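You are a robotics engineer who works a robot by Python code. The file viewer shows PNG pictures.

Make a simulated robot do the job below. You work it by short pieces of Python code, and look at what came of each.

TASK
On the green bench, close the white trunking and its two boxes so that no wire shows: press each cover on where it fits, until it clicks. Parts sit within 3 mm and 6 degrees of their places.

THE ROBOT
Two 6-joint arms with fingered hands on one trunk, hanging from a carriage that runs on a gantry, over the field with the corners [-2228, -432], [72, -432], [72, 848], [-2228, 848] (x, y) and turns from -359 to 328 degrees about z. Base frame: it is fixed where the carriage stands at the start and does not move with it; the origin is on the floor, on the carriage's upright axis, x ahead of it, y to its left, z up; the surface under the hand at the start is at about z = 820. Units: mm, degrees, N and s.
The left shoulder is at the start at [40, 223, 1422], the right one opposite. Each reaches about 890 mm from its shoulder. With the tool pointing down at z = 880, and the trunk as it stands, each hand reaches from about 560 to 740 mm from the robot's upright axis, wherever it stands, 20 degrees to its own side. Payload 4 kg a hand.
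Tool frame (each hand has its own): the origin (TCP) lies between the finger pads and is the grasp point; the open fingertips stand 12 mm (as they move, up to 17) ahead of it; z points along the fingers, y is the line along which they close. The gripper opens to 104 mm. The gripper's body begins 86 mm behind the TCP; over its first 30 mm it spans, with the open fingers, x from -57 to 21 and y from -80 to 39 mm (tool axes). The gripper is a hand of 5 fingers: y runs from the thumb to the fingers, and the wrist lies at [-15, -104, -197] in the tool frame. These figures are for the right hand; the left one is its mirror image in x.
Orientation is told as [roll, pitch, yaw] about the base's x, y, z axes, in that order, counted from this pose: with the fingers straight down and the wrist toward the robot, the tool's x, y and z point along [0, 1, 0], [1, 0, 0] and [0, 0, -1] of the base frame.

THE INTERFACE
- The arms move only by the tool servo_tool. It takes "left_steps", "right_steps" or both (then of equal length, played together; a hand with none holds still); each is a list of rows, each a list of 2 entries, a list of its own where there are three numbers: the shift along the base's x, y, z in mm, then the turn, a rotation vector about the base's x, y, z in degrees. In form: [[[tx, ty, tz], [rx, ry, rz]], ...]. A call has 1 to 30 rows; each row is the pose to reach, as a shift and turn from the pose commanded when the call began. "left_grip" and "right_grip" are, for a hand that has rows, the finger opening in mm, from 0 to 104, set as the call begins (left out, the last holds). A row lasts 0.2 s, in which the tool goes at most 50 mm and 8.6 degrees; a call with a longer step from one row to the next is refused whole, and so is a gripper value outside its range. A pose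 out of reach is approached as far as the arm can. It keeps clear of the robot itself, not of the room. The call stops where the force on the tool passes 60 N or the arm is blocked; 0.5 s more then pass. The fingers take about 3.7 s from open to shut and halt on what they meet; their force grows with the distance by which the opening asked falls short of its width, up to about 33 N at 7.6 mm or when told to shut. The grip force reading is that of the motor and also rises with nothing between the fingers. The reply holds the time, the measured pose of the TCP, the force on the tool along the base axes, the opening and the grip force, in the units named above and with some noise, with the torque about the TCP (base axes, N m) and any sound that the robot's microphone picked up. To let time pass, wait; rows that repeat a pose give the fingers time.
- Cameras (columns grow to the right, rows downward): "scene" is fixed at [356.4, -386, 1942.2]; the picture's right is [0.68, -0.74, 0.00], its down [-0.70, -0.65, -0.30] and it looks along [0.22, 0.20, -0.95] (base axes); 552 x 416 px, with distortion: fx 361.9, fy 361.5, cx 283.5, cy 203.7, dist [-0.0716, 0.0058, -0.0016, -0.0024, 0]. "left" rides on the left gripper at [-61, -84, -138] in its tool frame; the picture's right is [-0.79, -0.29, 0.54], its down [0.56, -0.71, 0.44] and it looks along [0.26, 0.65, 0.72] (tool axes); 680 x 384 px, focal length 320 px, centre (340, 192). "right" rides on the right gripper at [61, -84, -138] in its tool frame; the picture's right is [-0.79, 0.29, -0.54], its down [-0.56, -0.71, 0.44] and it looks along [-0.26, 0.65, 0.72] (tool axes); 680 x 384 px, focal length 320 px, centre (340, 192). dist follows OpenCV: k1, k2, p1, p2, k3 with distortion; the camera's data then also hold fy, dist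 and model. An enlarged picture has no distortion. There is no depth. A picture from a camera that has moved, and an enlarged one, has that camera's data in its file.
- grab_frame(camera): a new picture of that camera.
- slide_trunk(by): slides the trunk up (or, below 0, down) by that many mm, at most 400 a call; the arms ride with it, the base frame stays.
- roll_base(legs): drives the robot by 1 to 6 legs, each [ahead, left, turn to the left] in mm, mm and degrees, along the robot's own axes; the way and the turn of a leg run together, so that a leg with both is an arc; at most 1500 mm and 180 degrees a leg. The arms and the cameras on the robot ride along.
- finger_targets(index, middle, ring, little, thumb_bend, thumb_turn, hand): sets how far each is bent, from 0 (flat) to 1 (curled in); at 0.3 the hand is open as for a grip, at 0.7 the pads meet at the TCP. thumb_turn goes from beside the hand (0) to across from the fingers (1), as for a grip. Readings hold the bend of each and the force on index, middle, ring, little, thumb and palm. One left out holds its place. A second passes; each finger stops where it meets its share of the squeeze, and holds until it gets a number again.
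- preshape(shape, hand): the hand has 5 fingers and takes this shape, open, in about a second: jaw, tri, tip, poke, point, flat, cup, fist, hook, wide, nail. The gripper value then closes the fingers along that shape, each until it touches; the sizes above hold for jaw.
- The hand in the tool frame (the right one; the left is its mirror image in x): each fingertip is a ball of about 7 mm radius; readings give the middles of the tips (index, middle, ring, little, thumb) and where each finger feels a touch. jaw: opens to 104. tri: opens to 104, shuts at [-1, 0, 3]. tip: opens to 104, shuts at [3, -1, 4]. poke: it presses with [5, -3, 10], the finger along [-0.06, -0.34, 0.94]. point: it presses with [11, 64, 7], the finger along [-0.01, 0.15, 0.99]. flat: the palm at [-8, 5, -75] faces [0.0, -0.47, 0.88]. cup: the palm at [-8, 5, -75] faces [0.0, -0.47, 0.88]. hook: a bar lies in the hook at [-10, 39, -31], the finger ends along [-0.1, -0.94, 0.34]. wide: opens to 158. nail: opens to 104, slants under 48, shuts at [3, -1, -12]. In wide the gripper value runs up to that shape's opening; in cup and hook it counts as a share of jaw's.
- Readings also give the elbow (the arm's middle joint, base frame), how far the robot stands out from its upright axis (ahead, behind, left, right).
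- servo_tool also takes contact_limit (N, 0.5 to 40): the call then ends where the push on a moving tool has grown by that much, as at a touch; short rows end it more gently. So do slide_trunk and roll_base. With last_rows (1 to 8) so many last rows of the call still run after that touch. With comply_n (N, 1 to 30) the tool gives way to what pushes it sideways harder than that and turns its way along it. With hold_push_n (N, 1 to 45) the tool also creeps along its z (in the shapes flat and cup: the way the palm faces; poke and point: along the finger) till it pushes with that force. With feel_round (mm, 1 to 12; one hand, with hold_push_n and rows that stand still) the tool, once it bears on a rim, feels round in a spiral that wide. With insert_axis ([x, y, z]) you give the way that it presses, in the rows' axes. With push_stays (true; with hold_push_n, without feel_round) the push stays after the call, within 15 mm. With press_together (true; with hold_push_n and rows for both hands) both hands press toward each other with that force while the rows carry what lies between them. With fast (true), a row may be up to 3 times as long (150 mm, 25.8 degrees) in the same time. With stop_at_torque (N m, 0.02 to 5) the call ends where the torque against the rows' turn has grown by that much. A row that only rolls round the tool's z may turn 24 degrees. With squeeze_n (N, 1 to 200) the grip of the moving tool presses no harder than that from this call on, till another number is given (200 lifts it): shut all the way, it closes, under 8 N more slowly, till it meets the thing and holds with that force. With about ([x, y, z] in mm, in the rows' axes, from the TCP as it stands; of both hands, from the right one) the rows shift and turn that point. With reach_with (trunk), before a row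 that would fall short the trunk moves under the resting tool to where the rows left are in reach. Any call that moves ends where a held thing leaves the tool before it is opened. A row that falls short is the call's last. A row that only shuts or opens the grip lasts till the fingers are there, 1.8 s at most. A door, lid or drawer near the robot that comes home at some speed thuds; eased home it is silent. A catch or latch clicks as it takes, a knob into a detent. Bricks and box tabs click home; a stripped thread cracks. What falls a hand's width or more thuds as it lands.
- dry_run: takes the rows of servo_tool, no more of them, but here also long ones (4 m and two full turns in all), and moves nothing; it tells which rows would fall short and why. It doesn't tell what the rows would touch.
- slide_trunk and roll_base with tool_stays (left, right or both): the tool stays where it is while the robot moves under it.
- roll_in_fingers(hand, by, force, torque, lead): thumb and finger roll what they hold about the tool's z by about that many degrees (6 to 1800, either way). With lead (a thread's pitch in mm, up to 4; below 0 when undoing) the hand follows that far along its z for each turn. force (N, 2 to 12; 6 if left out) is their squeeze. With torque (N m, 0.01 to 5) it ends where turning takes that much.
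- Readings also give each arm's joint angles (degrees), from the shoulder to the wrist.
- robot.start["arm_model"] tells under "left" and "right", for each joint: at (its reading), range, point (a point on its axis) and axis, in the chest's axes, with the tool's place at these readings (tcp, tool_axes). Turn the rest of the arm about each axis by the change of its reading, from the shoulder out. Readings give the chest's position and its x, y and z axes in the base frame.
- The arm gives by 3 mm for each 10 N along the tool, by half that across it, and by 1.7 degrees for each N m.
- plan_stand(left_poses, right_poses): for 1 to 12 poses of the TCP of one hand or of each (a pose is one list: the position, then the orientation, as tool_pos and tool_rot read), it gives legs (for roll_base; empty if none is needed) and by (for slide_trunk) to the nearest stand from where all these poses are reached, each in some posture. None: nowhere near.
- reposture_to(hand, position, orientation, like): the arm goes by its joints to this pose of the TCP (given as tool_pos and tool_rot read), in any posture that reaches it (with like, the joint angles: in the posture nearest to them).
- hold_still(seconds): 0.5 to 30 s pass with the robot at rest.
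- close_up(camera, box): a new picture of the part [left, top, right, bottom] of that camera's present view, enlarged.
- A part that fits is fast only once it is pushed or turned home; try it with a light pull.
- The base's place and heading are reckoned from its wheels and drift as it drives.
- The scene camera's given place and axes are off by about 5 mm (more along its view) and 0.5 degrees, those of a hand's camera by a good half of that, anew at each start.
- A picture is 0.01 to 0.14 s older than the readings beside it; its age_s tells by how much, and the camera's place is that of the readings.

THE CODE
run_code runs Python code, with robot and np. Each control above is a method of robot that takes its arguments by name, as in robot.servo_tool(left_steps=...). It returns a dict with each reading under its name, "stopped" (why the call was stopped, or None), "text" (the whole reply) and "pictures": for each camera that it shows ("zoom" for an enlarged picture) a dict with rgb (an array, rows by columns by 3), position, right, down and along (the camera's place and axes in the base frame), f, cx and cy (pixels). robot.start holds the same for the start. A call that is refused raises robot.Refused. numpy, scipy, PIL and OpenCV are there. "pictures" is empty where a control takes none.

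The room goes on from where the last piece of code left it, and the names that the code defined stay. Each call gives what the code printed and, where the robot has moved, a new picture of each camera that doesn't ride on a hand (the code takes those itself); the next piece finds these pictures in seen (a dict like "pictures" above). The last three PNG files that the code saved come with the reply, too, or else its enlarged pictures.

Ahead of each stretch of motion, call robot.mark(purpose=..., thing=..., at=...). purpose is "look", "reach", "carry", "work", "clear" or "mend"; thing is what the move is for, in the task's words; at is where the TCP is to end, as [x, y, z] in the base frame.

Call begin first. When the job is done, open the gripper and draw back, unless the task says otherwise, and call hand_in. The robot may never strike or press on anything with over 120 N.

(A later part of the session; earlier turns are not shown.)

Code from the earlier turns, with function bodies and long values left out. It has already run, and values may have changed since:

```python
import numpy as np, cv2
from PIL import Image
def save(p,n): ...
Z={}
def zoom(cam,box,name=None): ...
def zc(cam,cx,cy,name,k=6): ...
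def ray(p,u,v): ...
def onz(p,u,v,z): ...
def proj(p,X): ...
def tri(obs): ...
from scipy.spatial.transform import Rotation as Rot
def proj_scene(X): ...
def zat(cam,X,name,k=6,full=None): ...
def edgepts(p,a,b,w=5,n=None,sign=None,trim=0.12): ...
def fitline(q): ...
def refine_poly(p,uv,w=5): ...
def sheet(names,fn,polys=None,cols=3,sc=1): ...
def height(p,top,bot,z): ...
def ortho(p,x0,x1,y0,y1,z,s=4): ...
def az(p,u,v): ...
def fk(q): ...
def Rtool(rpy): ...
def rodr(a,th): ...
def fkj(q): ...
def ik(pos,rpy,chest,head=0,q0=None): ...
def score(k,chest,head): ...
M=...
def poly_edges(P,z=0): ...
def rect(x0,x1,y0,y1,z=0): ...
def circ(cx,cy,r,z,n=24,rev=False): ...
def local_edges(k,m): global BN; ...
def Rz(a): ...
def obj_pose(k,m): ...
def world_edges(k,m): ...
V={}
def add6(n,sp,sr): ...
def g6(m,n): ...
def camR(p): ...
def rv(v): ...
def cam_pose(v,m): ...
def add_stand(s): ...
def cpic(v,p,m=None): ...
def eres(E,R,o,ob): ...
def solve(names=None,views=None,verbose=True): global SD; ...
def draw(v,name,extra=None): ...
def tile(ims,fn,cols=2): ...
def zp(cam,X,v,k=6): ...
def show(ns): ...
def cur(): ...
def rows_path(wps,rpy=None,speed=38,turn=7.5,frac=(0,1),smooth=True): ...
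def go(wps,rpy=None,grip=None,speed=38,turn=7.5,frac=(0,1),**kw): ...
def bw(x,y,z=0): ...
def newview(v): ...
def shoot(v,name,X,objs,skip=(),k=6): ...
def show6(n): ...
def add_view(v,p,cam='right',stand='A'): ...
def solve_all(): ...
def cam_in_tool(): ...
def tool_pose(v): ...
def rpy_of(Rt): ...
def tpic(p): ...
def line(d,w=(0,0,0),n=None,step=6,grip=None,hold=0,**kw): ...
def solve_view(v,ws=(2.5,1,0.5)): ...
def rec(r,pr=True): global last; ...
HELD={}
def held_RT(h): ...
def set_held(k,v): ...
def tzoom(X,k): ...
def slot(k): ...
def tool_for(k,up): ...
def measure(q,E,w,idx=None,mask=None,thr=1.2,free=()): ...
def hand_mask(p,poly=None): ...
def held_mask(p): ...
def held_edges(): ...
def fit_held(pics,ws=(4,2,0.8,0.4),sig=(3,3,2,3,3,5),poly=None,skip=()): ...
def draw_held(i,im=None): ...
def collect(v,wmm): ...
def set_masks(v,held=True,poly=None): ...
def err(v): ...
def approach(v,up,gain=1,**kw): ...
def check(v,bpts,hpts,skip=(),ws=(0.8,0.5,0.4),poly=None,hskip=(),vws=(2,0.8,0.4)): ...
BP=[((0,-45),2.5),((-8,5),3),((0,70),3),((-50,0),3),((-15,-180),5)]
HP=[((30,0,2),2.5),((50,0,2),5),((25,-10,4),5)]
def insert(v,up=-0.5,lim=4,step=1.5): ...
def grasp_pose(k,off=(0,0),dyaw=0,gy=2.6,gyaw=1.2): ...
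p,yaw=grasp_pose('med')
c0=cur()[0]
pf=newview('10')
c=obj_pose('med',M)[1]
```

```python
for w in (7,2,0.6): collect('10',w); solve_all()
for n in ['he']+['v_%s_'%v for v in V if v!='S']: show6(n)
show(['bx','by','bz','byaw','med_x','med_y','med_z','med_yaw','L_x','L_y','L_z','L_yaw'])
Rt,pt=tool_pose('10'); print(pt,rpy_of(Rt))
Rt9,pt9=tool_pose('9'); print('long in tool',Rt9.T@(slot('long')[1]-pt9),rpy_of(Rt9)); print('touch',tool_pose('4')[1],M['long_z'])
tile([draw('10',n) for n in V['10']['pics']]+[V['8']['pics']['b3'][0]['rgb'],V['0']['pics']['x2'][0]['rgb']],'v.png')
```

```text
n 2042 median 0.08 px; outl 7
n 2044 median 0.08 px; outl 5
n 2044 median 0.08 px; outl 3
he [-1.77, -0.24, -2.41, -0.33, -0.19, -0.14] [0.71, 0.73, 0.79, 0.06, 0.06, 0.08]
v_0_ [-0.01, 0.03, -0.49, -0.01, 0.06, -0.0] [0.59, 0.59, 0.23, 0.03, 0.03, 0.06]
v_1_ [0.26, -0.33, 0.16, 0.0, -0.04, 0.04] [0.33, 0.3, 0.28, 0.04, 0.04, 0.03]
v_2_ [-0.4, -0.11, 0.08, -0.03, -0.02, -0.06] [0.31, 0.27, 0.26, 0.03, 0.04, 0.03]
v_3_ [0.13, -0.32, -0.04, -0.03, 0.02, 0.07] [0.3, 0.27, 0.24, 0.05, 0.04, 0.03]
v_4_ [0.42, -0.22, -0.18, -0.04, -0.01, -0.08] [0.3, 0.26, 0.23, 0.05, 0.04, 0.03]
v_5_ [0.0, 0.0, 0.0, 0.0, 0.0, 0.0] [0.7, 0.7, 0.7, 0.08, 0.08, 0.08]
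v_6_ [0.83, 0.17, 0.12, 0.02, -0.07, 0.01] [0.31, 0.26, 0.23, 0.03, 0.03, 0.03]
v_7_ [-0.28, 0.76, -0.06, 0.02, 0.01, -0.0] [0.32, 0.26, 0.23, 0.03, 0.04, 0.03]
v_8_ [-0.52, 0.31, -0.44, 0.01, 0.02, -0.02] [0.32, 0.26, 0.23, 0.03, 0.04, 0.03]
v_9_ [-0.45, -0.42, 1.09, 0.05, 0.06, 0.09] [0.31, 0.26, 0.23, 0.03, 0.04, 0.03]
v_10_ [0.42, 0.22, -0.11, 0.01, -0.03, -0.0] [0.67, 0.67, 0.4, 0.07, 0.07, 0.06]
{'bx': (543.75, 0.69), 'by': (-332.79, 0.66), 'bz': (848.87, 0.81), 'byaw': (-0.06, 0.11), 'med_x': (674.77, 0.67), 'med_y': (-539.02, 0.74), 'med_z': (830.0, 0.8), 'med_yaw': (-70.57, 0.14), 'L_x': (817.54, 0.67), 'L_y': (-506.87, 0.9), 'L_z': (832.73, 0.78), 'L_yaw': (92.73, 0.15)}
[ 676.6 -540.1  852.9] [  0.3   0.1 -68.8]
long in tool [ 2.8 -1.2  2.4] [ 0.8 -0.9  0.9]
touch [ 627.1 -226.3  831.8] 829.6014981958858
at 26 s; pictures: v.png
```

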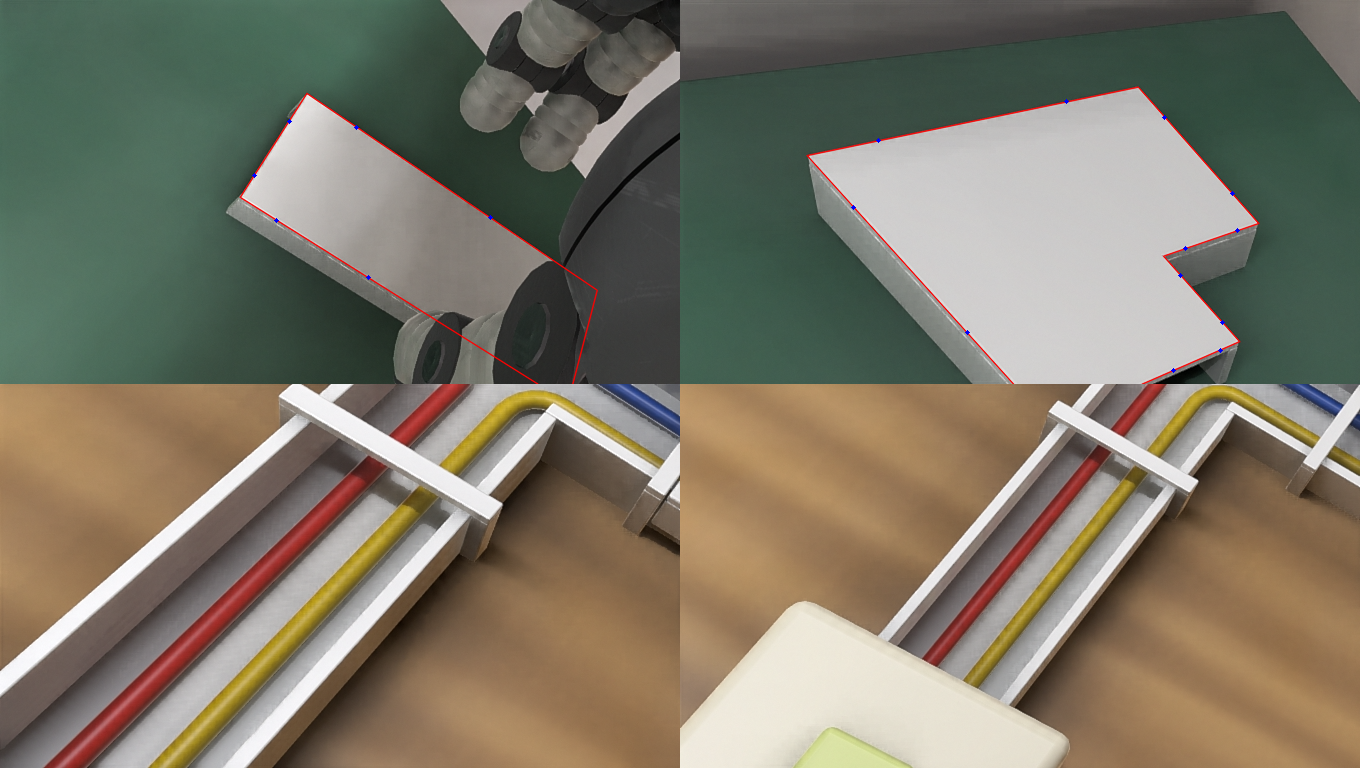

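```python
def grasp_pose(k,off=(0,0),dyaw=0,gy=-1.0,gyaw=1.2):
    R,t=obj_pose(k,M); yaw=M[k+'_yaw']+dyaw+gyaw; p=t+R@[off[0],off[1],0]-Rtool([0,0,yaw])@[0,gy,0]; return p,yaw
def descend(v,p,yaw,lim=3):
    Rt,pt=tool_pose(v); d=np.array(p)-pt; w=np.degrees(Rot.from_matrix(Rtool([0,0,yaw])@Rt.T).as_rotvec())
    us=np.array([.2,.4,.6,.78,.92,1]); rows=[[[d[0]*min(1,u*2),d[1]*min(1,u*2),d[2]*u],(w*min(1,u*2)).tolist()] for u in us]
    return rec(robot.servo_tool(right_steps=rows,contact_limit=lim))
p,yaw=grasp_pose('med'); descend('10',p+[0,0,2.2],yaw)
line([0,0,0],n=1,grip=10,squeeze_n=12)
def init_held(k,t,dyaw=0): HELD.update(k=k,R0=Rtool([0,0,dyaw]).T,h=np.r_[t,0,0,1.2])
init_held('med',[0,-1,2.2]); HP=[((25,0,2),2.5),((38,0,2),5),((22,-10,4),5)]
fit_held([tzoom(X,k) for X,k in HP],ws=(3,1.6,0.5),skip=(4,),sig=(3,3,.3,1,2,5))
tile([draw_held(i) for i in range(2)],'v.png')
```

```text
t 27.1 pos [ 676.  -539.1  831.6] rot [ -0.1  -0.2 -69.5] F [ 0.2 -0.3  0.1] T [-0.02, 0.01, 0.03] open 43.5 gf 0.0 ff [0.2 0.  0.1 0.  0.  0. ] stop None
t 28.4 pos [ 675.9 -538.8  831.4] rot [ -0.1  -0.2 -69.5] F [ 0.2 -0.3 -0.1] T [0.0, 0.03, 0.0] open 26.0 gf 12.1 ff [ 6.6  4.8  0.   0.  11.7  0. ] stop None
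    left_mean force [0.01, 0.13, 0.11]
    right_mean force [0.0, 0.02, 1.03]
    right_touch [[7.0, 15.2, 4.6], [-10.4, 14.6, 2.6], None, None, [-0.1, -14.5, 2.7]]
held [-0.84, -0.48, 2.22, 0.51, -0.11, 0.15] sd [0.06, 0.19, 0.3, 0.24, 0.34, 0.15] edges [1, 2, 3] res [0.2 0.6 0.8]
at 28 s; pictures: scene, v.png
```

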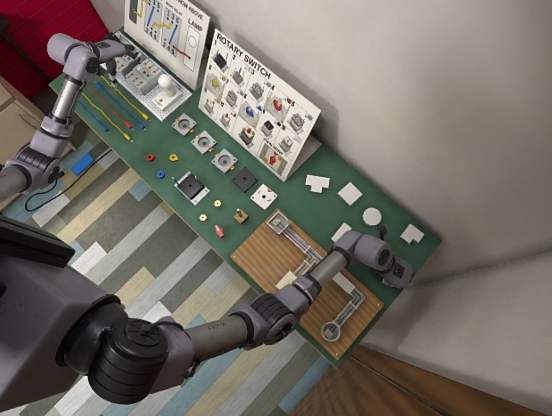

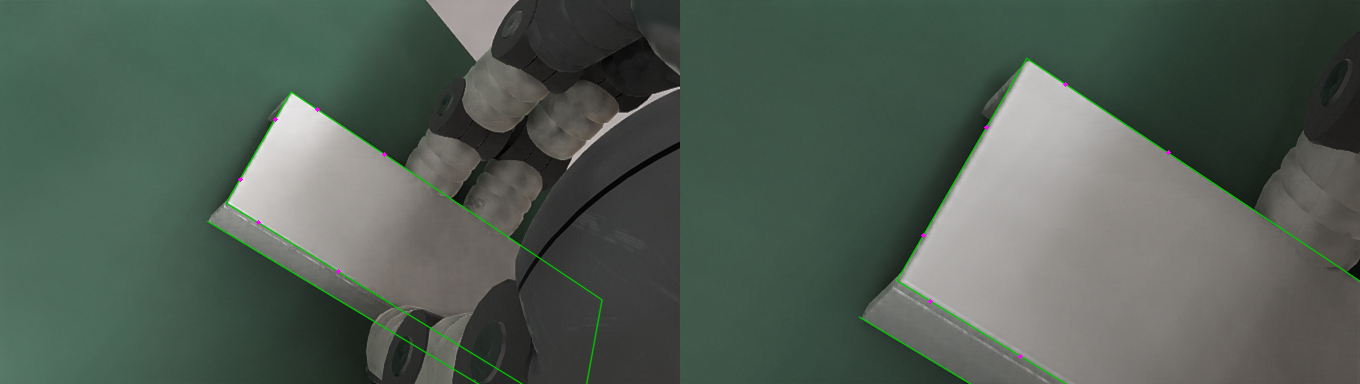

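```python
Rg,pg=tool_for('med',27); print(pg,rpy_of(Rg))
robot.mark(purpose='carry',thing='90 mm straight cover',at=tool_for('med',0)[1].tolist())
c0=cur()[0]
go([(c0[0],c0[1],885),(pg[0],pg[1],892),pg],rpy_of(Rg),speed=36,frac=(0.1,0.92))
BP=[((0,125,5),2.5),((0,155,15),2.5)]
def check(v,bpts,hpts,skip=(),ws=(0.8,0.5,0.4),poly=None,hskip=(),vws=(2,0.8,0.4),others=(),sig=(3,3,.4,1.5,2,5)):
    p=newview(v)
    for i,(X,k) in enumerate(bpts): shoot(v,'b%d'%i,bw(*X),['board'],skip=skip,k=k)
    for o in others: shoot(v,o,obj_pose(o,M)[1],[o],k=4)
    fit_held([tzoom(X,k) for X,k in hpts],ws=ws,poly=poly,skip=hskip,sig=sig)
    set_masks(v,poly=poly); solve_view(v,vws); r=err(v)
    tile([p['rgb'],draw(v,list(V[v]['pics'])[0]),draw_held(0),draw_held(1)],'v.png',2); return r
check('11',BP,HP,others=('T','sq'))
```

```text
[ 544.3 -254.2  880.1] [ 0.1 -0.5  0.1]
t 31.9 pos [ 545.1 -253.7  881.1] rot [ 0.1 -0.4 -0.1] F [0.3 0.3 0.2] T [-0.03, 0.02, -0.03] open 24.4 gf 11.9 ff [ 6.5  4.5  0.   0.1 11.1  0. ] stop None
    right_touch [[6.8, 14.4, 4.5], [-9.8, 14.1, 3.7], None, None, [0.2, -15.8, 2.7]]
held [-0.46, -1.35, 2.13, -0.33, -0.75, 0.98] sd [0.04, 0.15, 0.25, 0.17, 0.31, 0.15] edges [1, 2, 3, 4] res [0.2 0.9 1.5]
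n 54 median 0.1 px; outl 0
tool [542.88, -253.64, 880.65] [0.16, -0.46, -0.07] corr [0.63, 0.27, -0.47, 0.03, -0.03, 0.06]
cover - slot [-2.28, 0.94, 27.64] rot [-0.59, -0.79, -0.99]
at 32 s; pictures: scene, v.png
```

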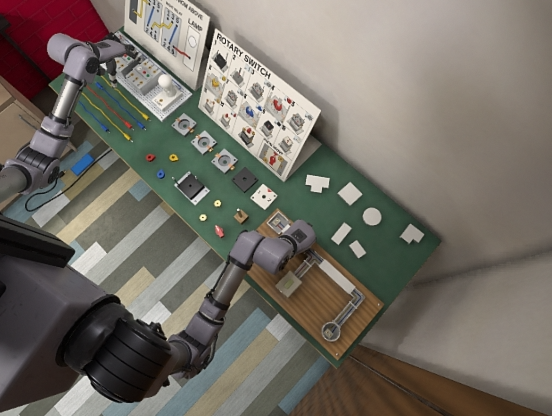

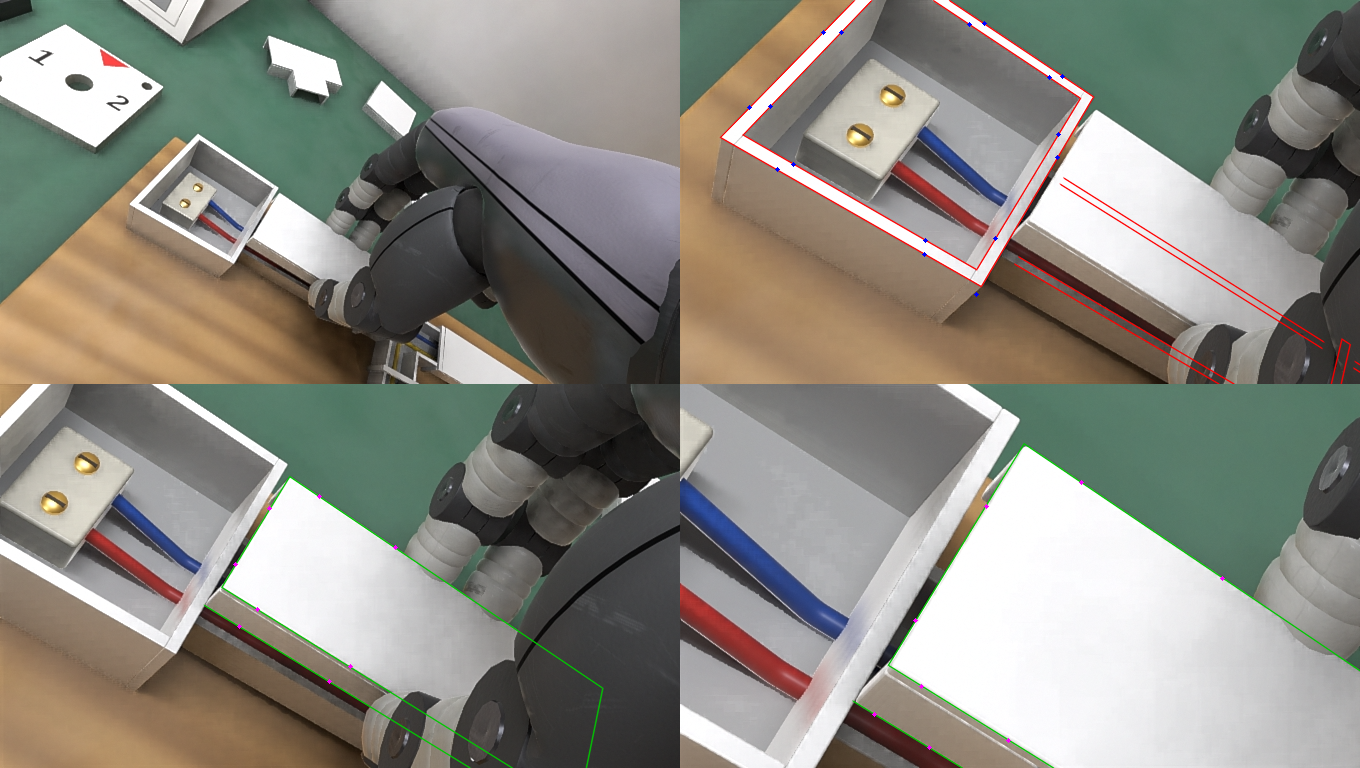

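```python
shoot('11','b2',bw(-10,0),['board'],k=4,skip=('long',)); set_masks('11'); solve_view('11',(1,0.5))
def insert(v,up=-0.5,lim=4,step=1.5,bias=(0,0,0)):
    e,w,off=err(v); d=-e+[0,0,up]+bias-(rv(-w)@off-off); n=int(np.ceil(abs(d[2])/step))
    us=np.r_[min(1/n,1.0/abs(d[2])),np.arange(1 if step>2 else 2,n+1)/n]
    rows=[[[d[0],d[1],d[2]*u],(-w).tolist()] for u in us]
    return rec(robot.servo_tool(right_steps=rows,contact_limit=lim))
insert('11',up=12.5,lim=3,step=3)
BP=BP+[((-10,0,0),4)]
check('12',BP,HP,skip=('long',),ws=(0.4,0.3),hskip=(2,))
```

```text
n 82 median 0.09 px; outl 0
tool [542.88, -253.65, 880.55] [0.19, -0.48, -0.08] corr [0.61, 0.21, -0.56, 0.06, -0.05, 0.05]
cover - slot [-2.27, 0.94, 27.54] rot [-0.55, -0.8, -1.0]
t 33.7 pos [ 546.9 -255.6  866.5] rot [0.5 0.4 1.2] F [ 1.1  0.3 -0.3] T [-0.04, 0.01, 0.0] open 24.3 gf 12.0 ff [ 6.4  5.1  0.   0.  11.5  0. ] stop None
    right_touch [[6.8, 13.7, 3.8], [-10.2, 14.4, 4.3], None, None, [0.4, -16.0, 2.8]]
held [-0.2, -1.1, 2.32, 0.5, 1.48, -0.47] sd [2.99, 0.19, 0.33, 0.17, 0.68, 0.38] edges [1, 3, 4] res [0.2 1.  1.7]
n 62 median 0.07 px; outl 0
tool [545.72, -254.24, 865.74] [0.5, 0.4, 1.15] corr [-1.11, -0.13, -0.95, -0.01, 0.02, -0.03]
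cover - slot [0.77, 0.6, 12.56] rot [1.98, 0.92, 1.68]
at 34 s; pictures: scene, v.png
```

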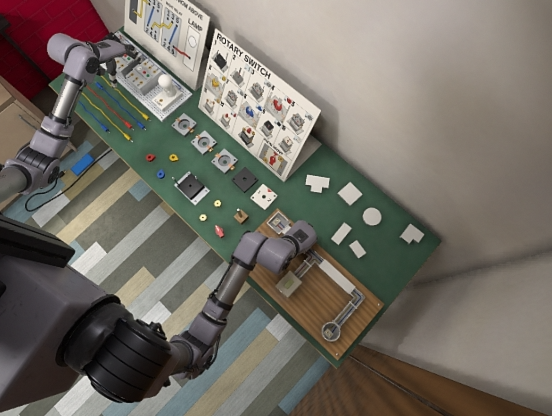

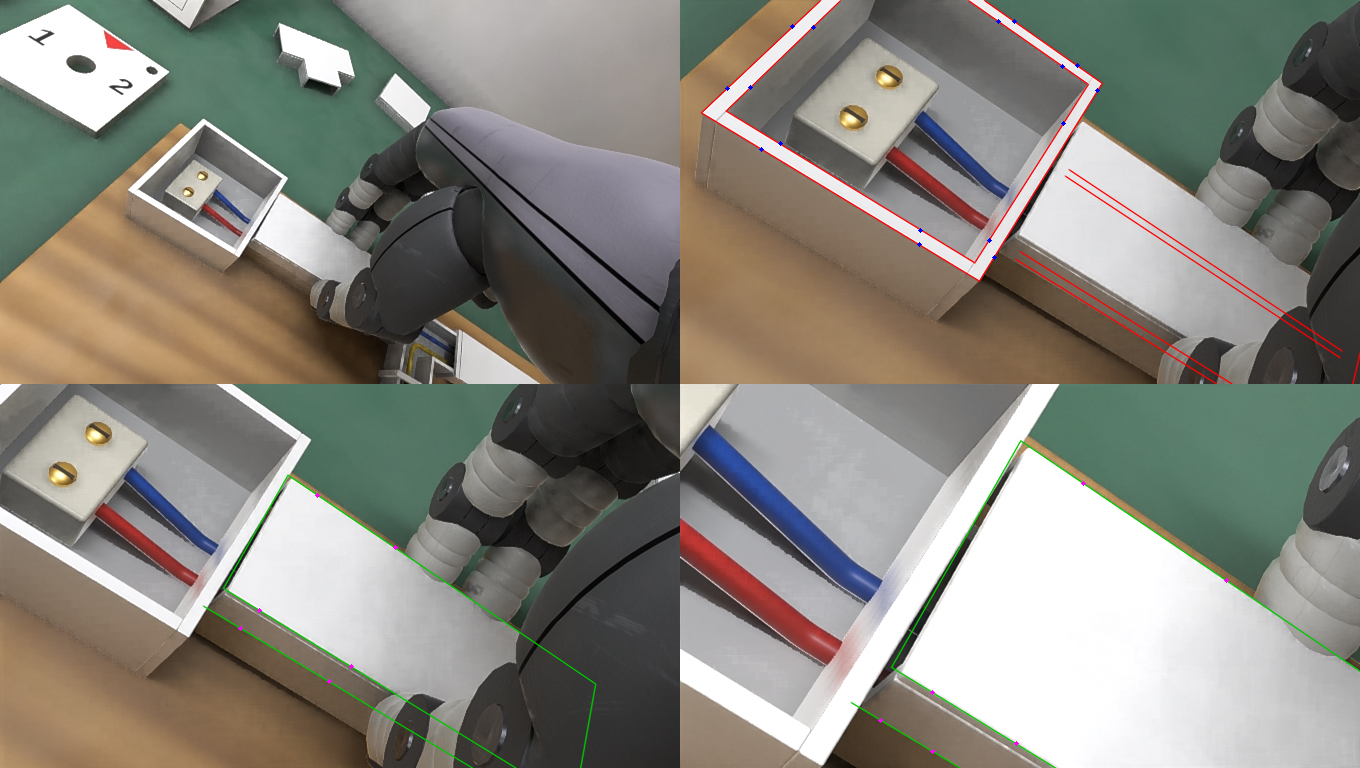

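```python
HELD['h']=np.array([-0.46, -1.35, 2.13, -0.33, -0.75, 0.98])
fit_held(HELD['pics'],ws=(0.6,0.4),sig=(3,3,.4,1.5,2,5)); err('12')
pz=tzoom([44,-10,5],6)
tile([draw_held(1),draw_held(2),pz['rgb'],draw('12','b2')],'v.png')
```

```text
held [-0.22, -1.11, 2.3, 0.5, 1.44, -0.46] sd [2.99, 0.19, 0.32, 0.17, 0.64, 0.37] edges [1, 3, 4] res [0.2 0.9 1. ]
cover - slot [0.77, 0.58, 12.57] rot [1.93, 0.91, 1.66]
at 34 s; pictures: v.png
```

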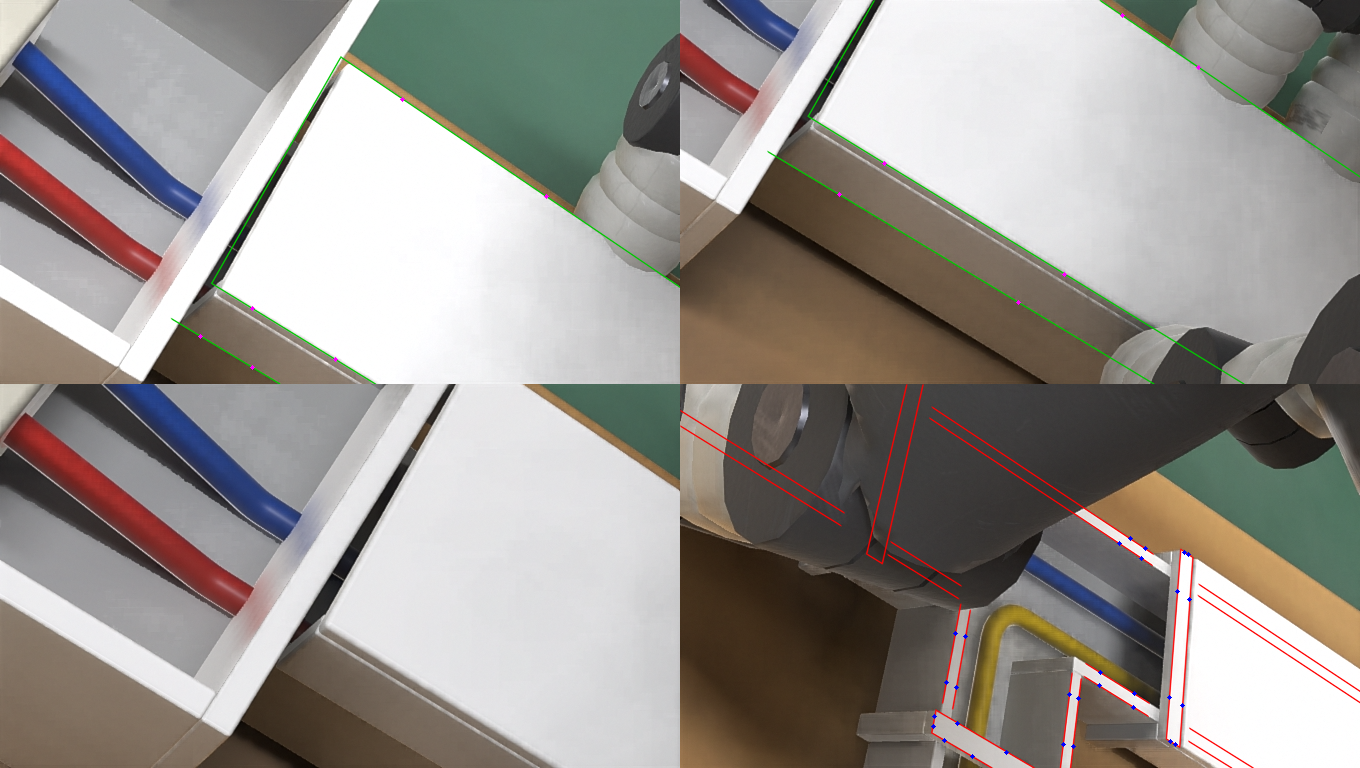

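```python
HELD['h'][0]=-1.0
fit_held(HELD['pics']+[pz],ws=(0.4,0.3),sig=(3,3,.4,1.5,2,5)); err('12')
tile([draw_held(1),draw_held(3)],'v.png')
```

```text
held [-0.95, -1.07, 2.38, 0.41, 1.41, -0.45] sd [0.04, 0.12, 0.21, 0.13, 0.23, 0.11] edges [1, 2, 3, 4] res [0.1 0.6 1.2]
cover - slot [0.83, -0.15, 12.49] rot [1.9, 0.83, 1.66]
at 34 s; pictures: v.png
```

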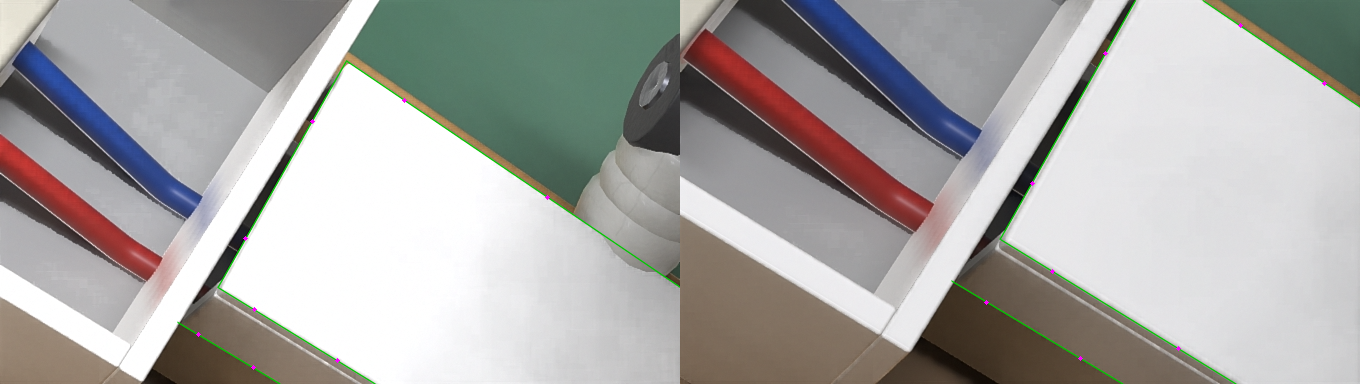

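```python
import os,glob
fs=sorted(glob.glob('*_zoom.png')); print(fs[-16:])
cur_im=HELD['pics'][2]['rgb']; 
ds=[(np.abs(np.array(Image.open(f))[...,:3].astype(float)[:,250:]-cur_im[:,250:]).mean(),f) for f in fs[-22:]]; ds.sort(); print(ds[:4])
old=np.array(Image.open(ds[1][1]))[...,:3]
ov=np.dstack([old.mean(2),cur_im.mean(2),cur_im.mean(2)]).astype(np.uint8)
Image.fromarray(cv2.resize(ov,None,fx=2,fy=2,interpolation=cv2.INTER_CUBIC)).save('v.png')
tile([old,cur_im],'v2.png')
```

```text
[]
[]
Traceback (most recent call last):
  File "code38", line 6, in <module>
    old=np.array(Image.open(ds[1][1]))[...,:3]
                            ~~^^^
IndexError: list index out of range
at 34 s; pictures: none, as the robot has not moved
```

```python
print(os.listdir('.')[:50])
def toolortho(p,z=2.2,s=12):
    ys=np.arange(22,-24,-1/s); xs=np.arange(52,-2,-1/s)
    Y,X=np.meshgrid(ys,xs,indexing='ij'); uv=proj(tpic(p),np.stack([X,Y,np.full(X.shape,z)],-1)).astype(np.float32)
    return cv2.remap(p['rgb'],uv[...,0],uv[...,1],cv2.INTER_CUBIC)
a=toolortho(V['11']['pics']['b0'][0]); b=toolortho(V['12']['pics']['b0'][0])
tile([a,b,np.dstack([a.mean(2),b.mean(2),b.mean(2)]).astype(np.uint8)],'v.png',3)
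```

```text
['r3.png', 'now.json', 'senv.png', '.link', 'r1.png', 'rc.png', 'R_short.png', 'sd.png', 'S_round.png', 'fit.png', 'S_T.png', 'R_round.png', 'ortho.png', '.new', 'rd.png', 'S_mid.png', '.mark', 'S_short.png', 'R_L.png', 'se.png', 'rf.png', 'renv.png', 'sc.png', 'z0.png', 'r6.png', '.shown', 'sa.png', 'v.png', 'l0.png', 'r5.png', 'S_L.png', 're.png', 'senv2.png', 'printed.txt', 'shR.png', 'S_long.png', 'S_sq.png', 'r4.png', 'R_sq.png', 'S_med.png', 'R_med.png', 'rall.png', 'r2.png', 'pics', 'R_T.png', 'ra.png', 'r0.png', 'shS.png', 'rb.png', 'sf.png']
at 34 s; pictures: v.png
```

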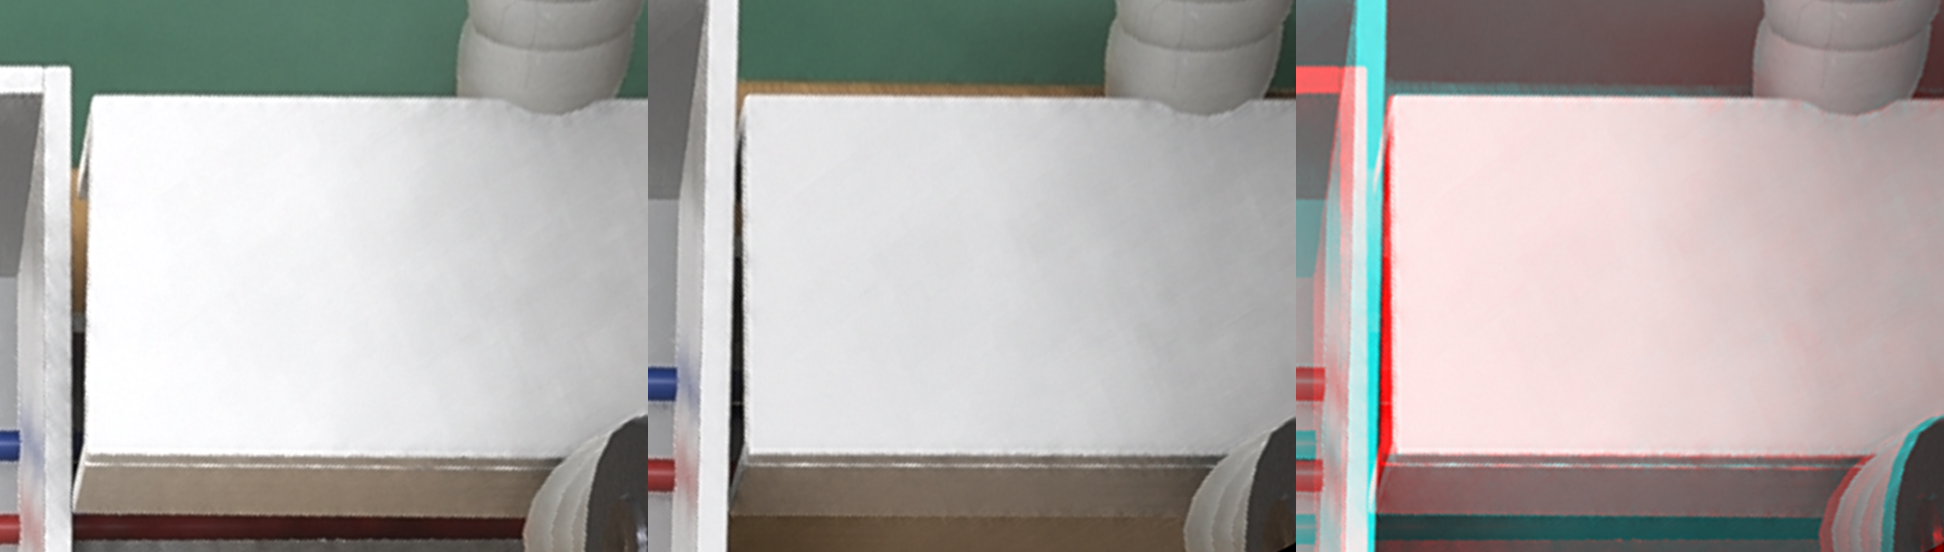

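```python
insert('12',up=-0.8)
check('13',BP,HP,skip=('long',),ws=(0.5,0.3),hskip=(2,4))
```

```text
cover - slot [0.83, -0.15, 12.49] rot [1.9, 0.83, 1.66]
t 36.0 pos [ 545.4 -254.3  854.4] rot [-1.2 -0.5 -0.5] F [ 0.4 -0.2  1.1] T [-0.02, -0.05, 0.02] open 25.1 gf 11.7 ff [ 6.9  5.4  0.   0.  11.5  0. ] stop None
    right_touch [[8.1, 14.0, 4.0], [-9.5, 14.0, 3.9], None, None, [-0.3, -16.6, 3.1]]
held [-0.96, -0.9, 2.37, 0.3, 1.66, -0.21] sd [3.0, 0.24, 0.39, 0.38, 0.84, 0.51] edges [1, 3] res [0.2 0.9 1. ]
n 62 median 0.1 px; outl 0
tool [545.11, -254.02, 853.45] [-1.16, -0.49, -0.56] corr [-0.33, -0.41, -0.83, 0.06, -0.03, -0.01]
cover - slot [0.39, 0.02, 0.22] rot [0.5, -0.19, -0.3]
at 36 s; pictures: scene, v.png
```

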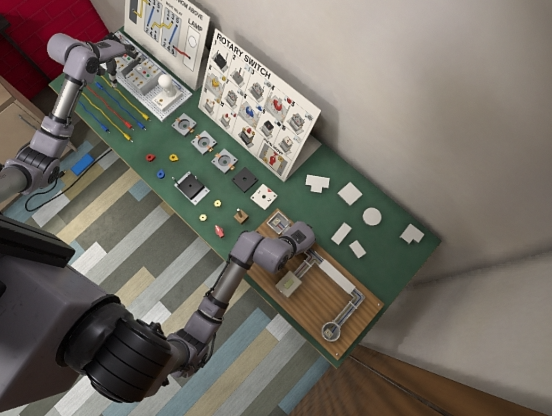

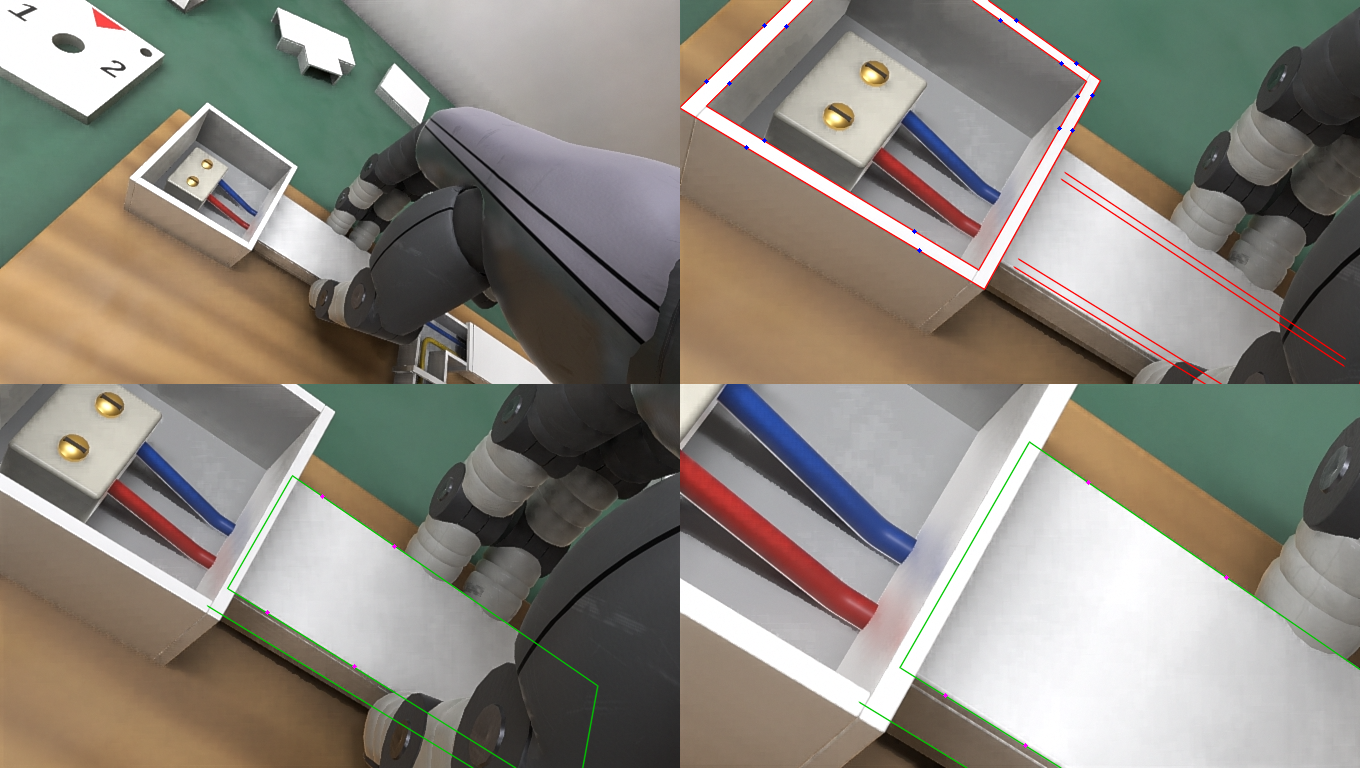

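```python
robot.mark(purpose='work',thing='90 mm straight cover',at=[545,-254,852])
line([0,0,-3],n=4,contact_limit=6)
```

```text
t 37.1 pos [ 545.9 -254.9  851.7] rot [-1.1 -0.5 -0.5] F [-0.2  0.8  6.7] T [0.03, -0.02, 0.05] open 25.5 gf 12.1 ff [ 7.   5.5  0.   0.  12.4  0. ] stop None
    right_touch [[6.7, 14.1, 4.3], [-10.3, 14.1, 4.0], None, None, [-0.2, -16.5, 2.6]]
    heard snap
at 37 s; pictures: scene
```

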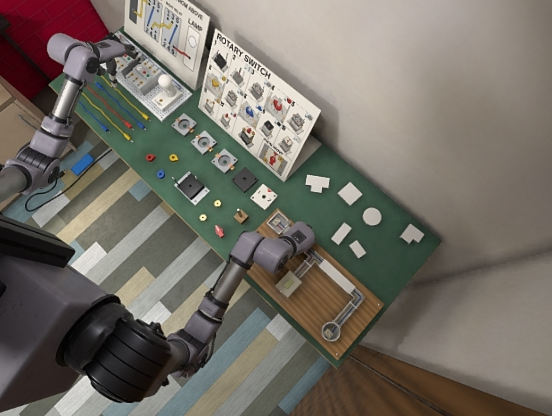

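```python
line([0,0,4.3],n=3,hold=2)
solve_all()
ims=[]
for v,p in (('0',V['0']['pics']['x2'][0]),('6',V['6']['full']),('8',V['8']['full']),('S',Z['sb'])):
    ims.append(ortho(cpic(v,p),M['bx']-120,M['bx']-50,M['by']-40,M['by']+40,M['bz'],6))
tile(ims,'v.png',4)
for v in('0','6','8','S'): print(cam_pose(v,M)[1]-obj_pose('board',M)[1])
```

```text
t 38.2 pos [ 546.2 -255.1  852.8] rot [-1.1 -0.4 -0.5] F [ 1.   0.4 -0.7] T [0.0, -0.02, 0.03] open 25.4 gf 12.2 ff [ 7.1  5.4  0.   0.1 11.1  0. ] stop None
    left_mean force [-0.27, -0.15, 0.25]
    right_mean force [1.79, 0.38, -0.96]
    right_touch [[7.0, 13.6, 4.4], [-10.2, 14.2, 3.6], None, None, [0.1, -16.6, 2.5]]
n 2250 median 0.08 px; outl 4
[-184.3  -36.2  401.7]
[-87.5 -31.7 165.2]
[-87.8 -33.9 142.1]
[-190.4  -54.5 1098.5]
at 38 s; pictures: scene, v.png
```

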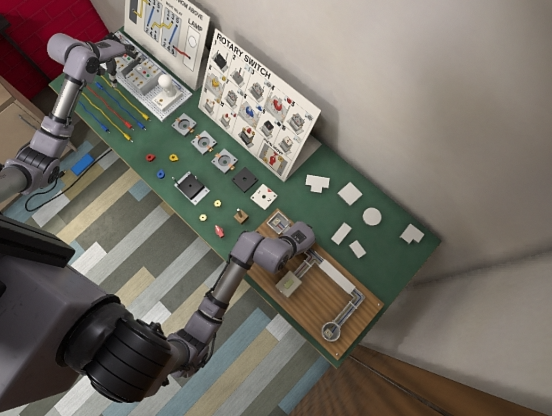

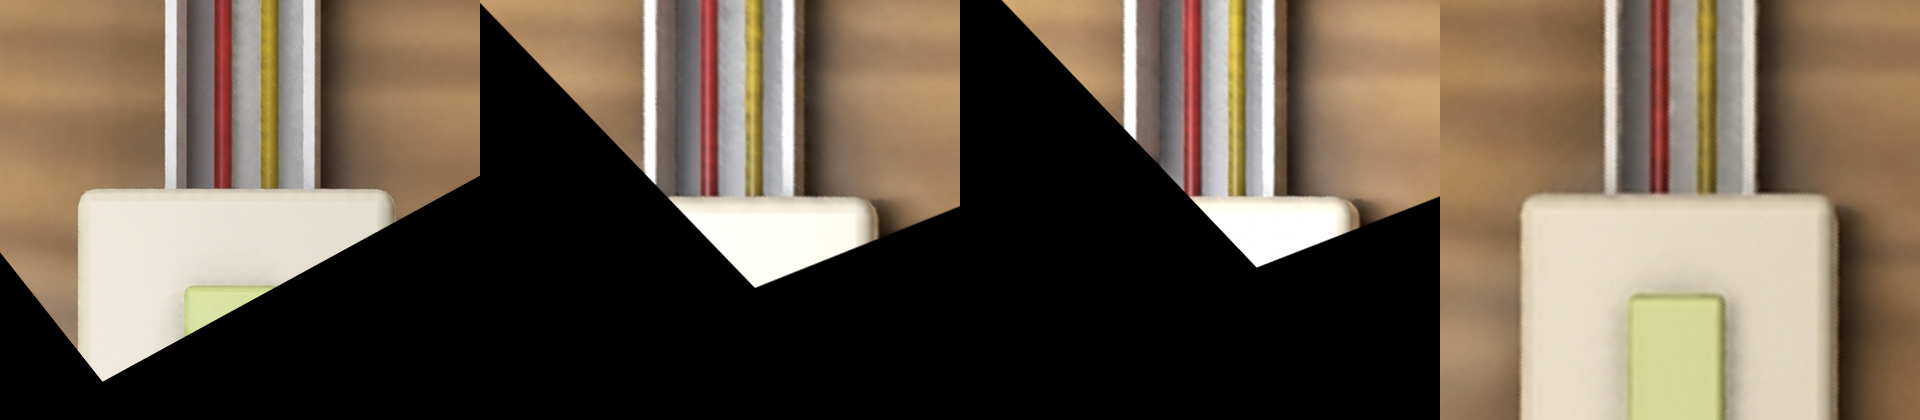

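```python
check('14',BP,HP,skip=('long',),ws=(0.8,0.3),hskip=(2,4),sig=(1,3,2,.3,.5,5))
```

```text
held [-0.96, -1.06, 2.58, 0.3, 1.65, -0.21] sd [1.0, 0.3, 0.5, 0.29, 0.44, 0.27] edges [1, 3] res [0.3 0.8 0.8]
n 62 median 0.08 px; outl 0
tool [545.24, -254.25, 852.96] [-1.14, -0.39, -0.56] corr [-0.27, -0.38, -0.66, 0.04, -0.02, -0.01]
cover - slot [0.22, -0.23, -0.48] rot [0.51, -0.09, -0.27]
at 38 s; pictures: v.png
```

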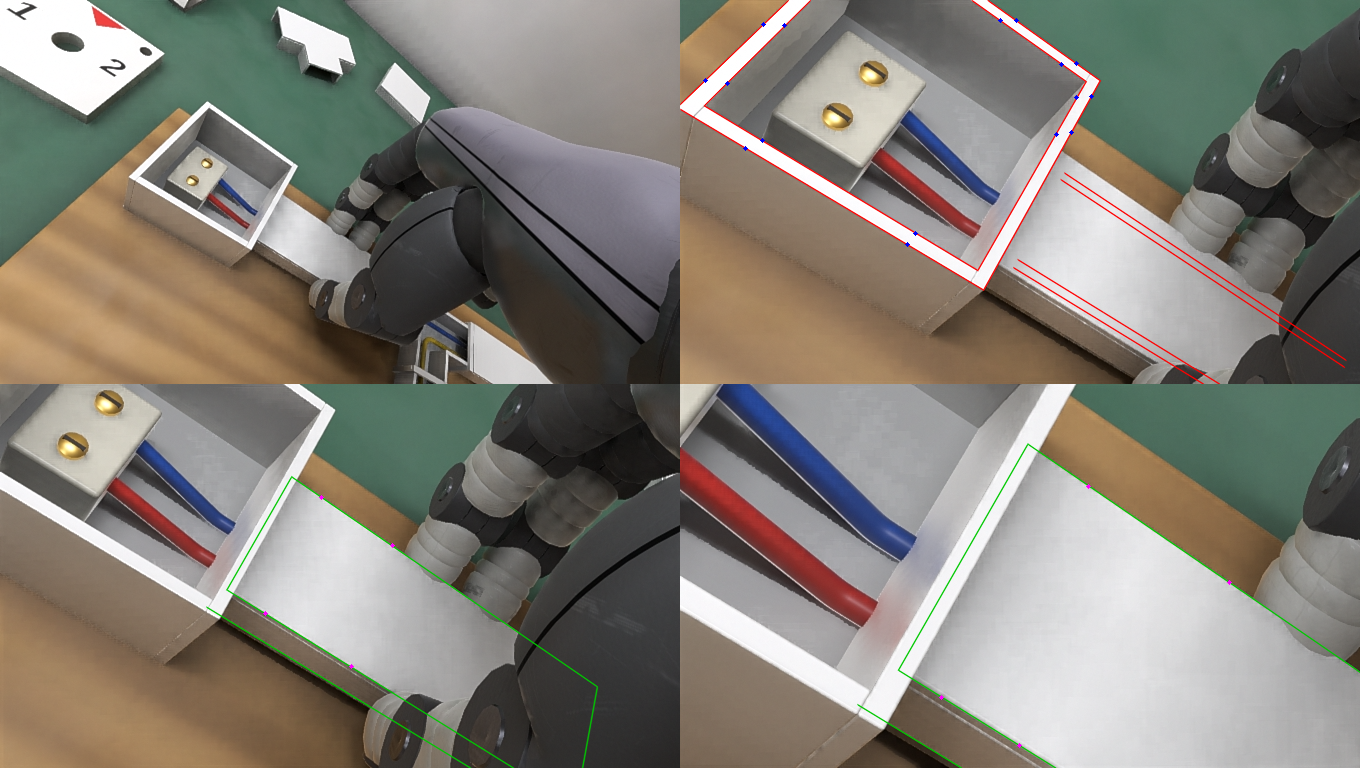

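```python
robot.mark(purpose='clear',thing='90 mm straight cover',at=[545,-255,885])
line([0,0,0],n=1,grip=44)
p,yaw=grasp_pose('short',gyaw=0.6); print(p,yaw)
robot.mark(purpose='reach',thing='50 mm straight cover',at=[p[0],p[1],832])
c0=cur()[0]
go([c0+[0,0,35],(p[0],p[1],880),(p[0],p[1],852)],[0,0,yaw],speed=36,frac=(0.12,0.95))
def hover_look(v,k,yaw,others=(),off=15,poly=None):
    pf=newview(v); c=obj_pose(k,M)[1]
    shoot(v,'a',c+Rz(yaw)@[0,off,0],[k],k=2.5)
    for o in others: shoot(v,o,obj_pose(o,M)[1],[o],k=3)
    set_masks(v,held=False,poly=poly); solve_view(v,(3,1,0.5)); tile([pf['rgb'],draw(v,'a')],'v.png')
hover_look('15','short',yaw,('mid','round','sq'))
```

```text
t 39.6 pos [ 546.7 -254.1  853.6] rot [-1.1 -0.4 -0.6] F [ 0.2  0.8 -0.6] T [-0.01, -0.01, -0.05] open 43.0 gf 0.1 ff [0.  0.  0.1 0.  0.  0.1] stop None
    left_mean force [-0.08, -0.18, 0.16]
    right_mean force [0.46, 0.16, -0.28]
[ 656.8 -416.6  829.9] -12.510307898333854
t 41.9 pos [ 654.1 -418.7  852.1] rot [ -0.4   0.1 -12.3] F [-1.  -1.1  0. ] T [0.02, -0.04, -0.05] open 43.3 gf 0.0 ff [0. 0. 0. 0. 0. 0.] stop None
n 70 median 0.11 px; outl 0
tool [653.53, -417.76, 852.14] [-0.32, 0.08, -12.36] corr [1.09, 0.93, 1.61, 0.04, 0.05, -0.08]
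at 42 s; pictures: scene, v.png
```

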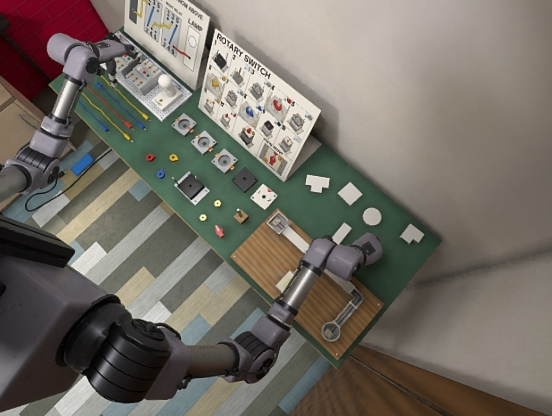

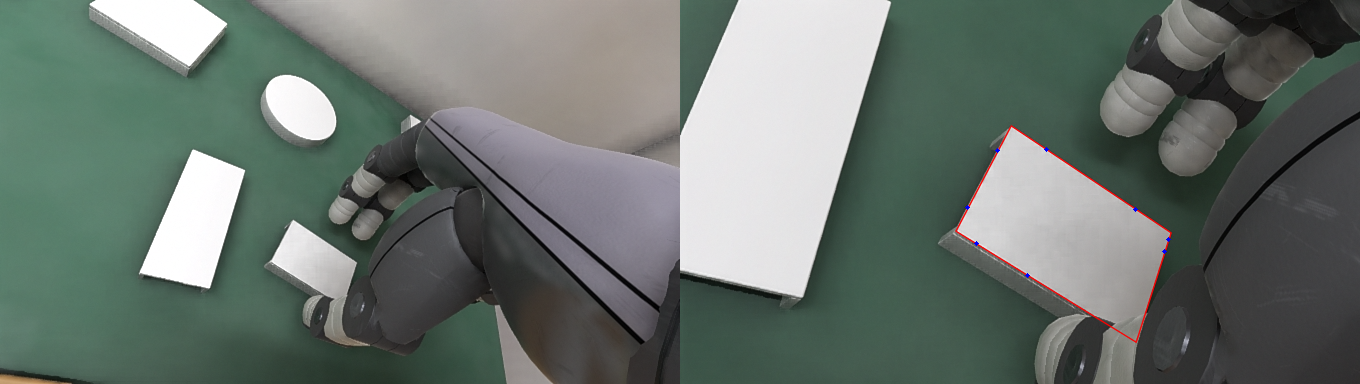

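```python
p,yaw=grasp_pose('short',gyaw=0.6); descend('15',p+[0,0,2.2],yaw)
line([0,0,0],n=1,grip=10,squeeze_n=12)
init_held('short',[0,-1,2.2]); HP=[((8,0,2),3),((12,0,3),5),((15,-8,5),6)]
fit_held([tzoom(X,k) for X,k in HP],ws=(3,1.6,0.5),skip=(4,),sig=(3,3,.3,1,2,5))
tile([draw_held(i) for i in range(2)],'v.png')
```

```text
t 43.4 pos [ 659.3 -415.9  832.4] rot [  0.   -0.3 -12.9] F [-0.5 -0.3  0.1] T [0.0, 0.01, 0.03] open 43.4 gf 0.1 ff [0.  0.1 0.  0.1 0.  0.1] stop None
t 44.7 pos [ 659.6 -416.1  832.6] rot [  0.   -0.3 -13. ] F [0.7 0.3 1.1] T [0.0, -0.01, -0.05] open 23.5 gf 12.2 ff [ 6.3  5.6  0.   0.1 11.9  0.1] stop None
    left_mean force [0.01, -0.16, 0.11]
    right_mean force [-0.11, -0.07, 0.44]
    right_touch [[6.8, 13.2, 3.3], [-9.5, 14.1, 3.9], None, None, [-0.5, -15.4, 2.9]]
held [-0.29, -1.32, 2.22, 0.25, -0.61, 1.37] sd [0.09, 0.18, 0.29, 0.22, 0.37, 0.15] edges [1, 2, 3] res [0.2 0.9 1.4]
at 45 s; pictures: scene, v.png
```

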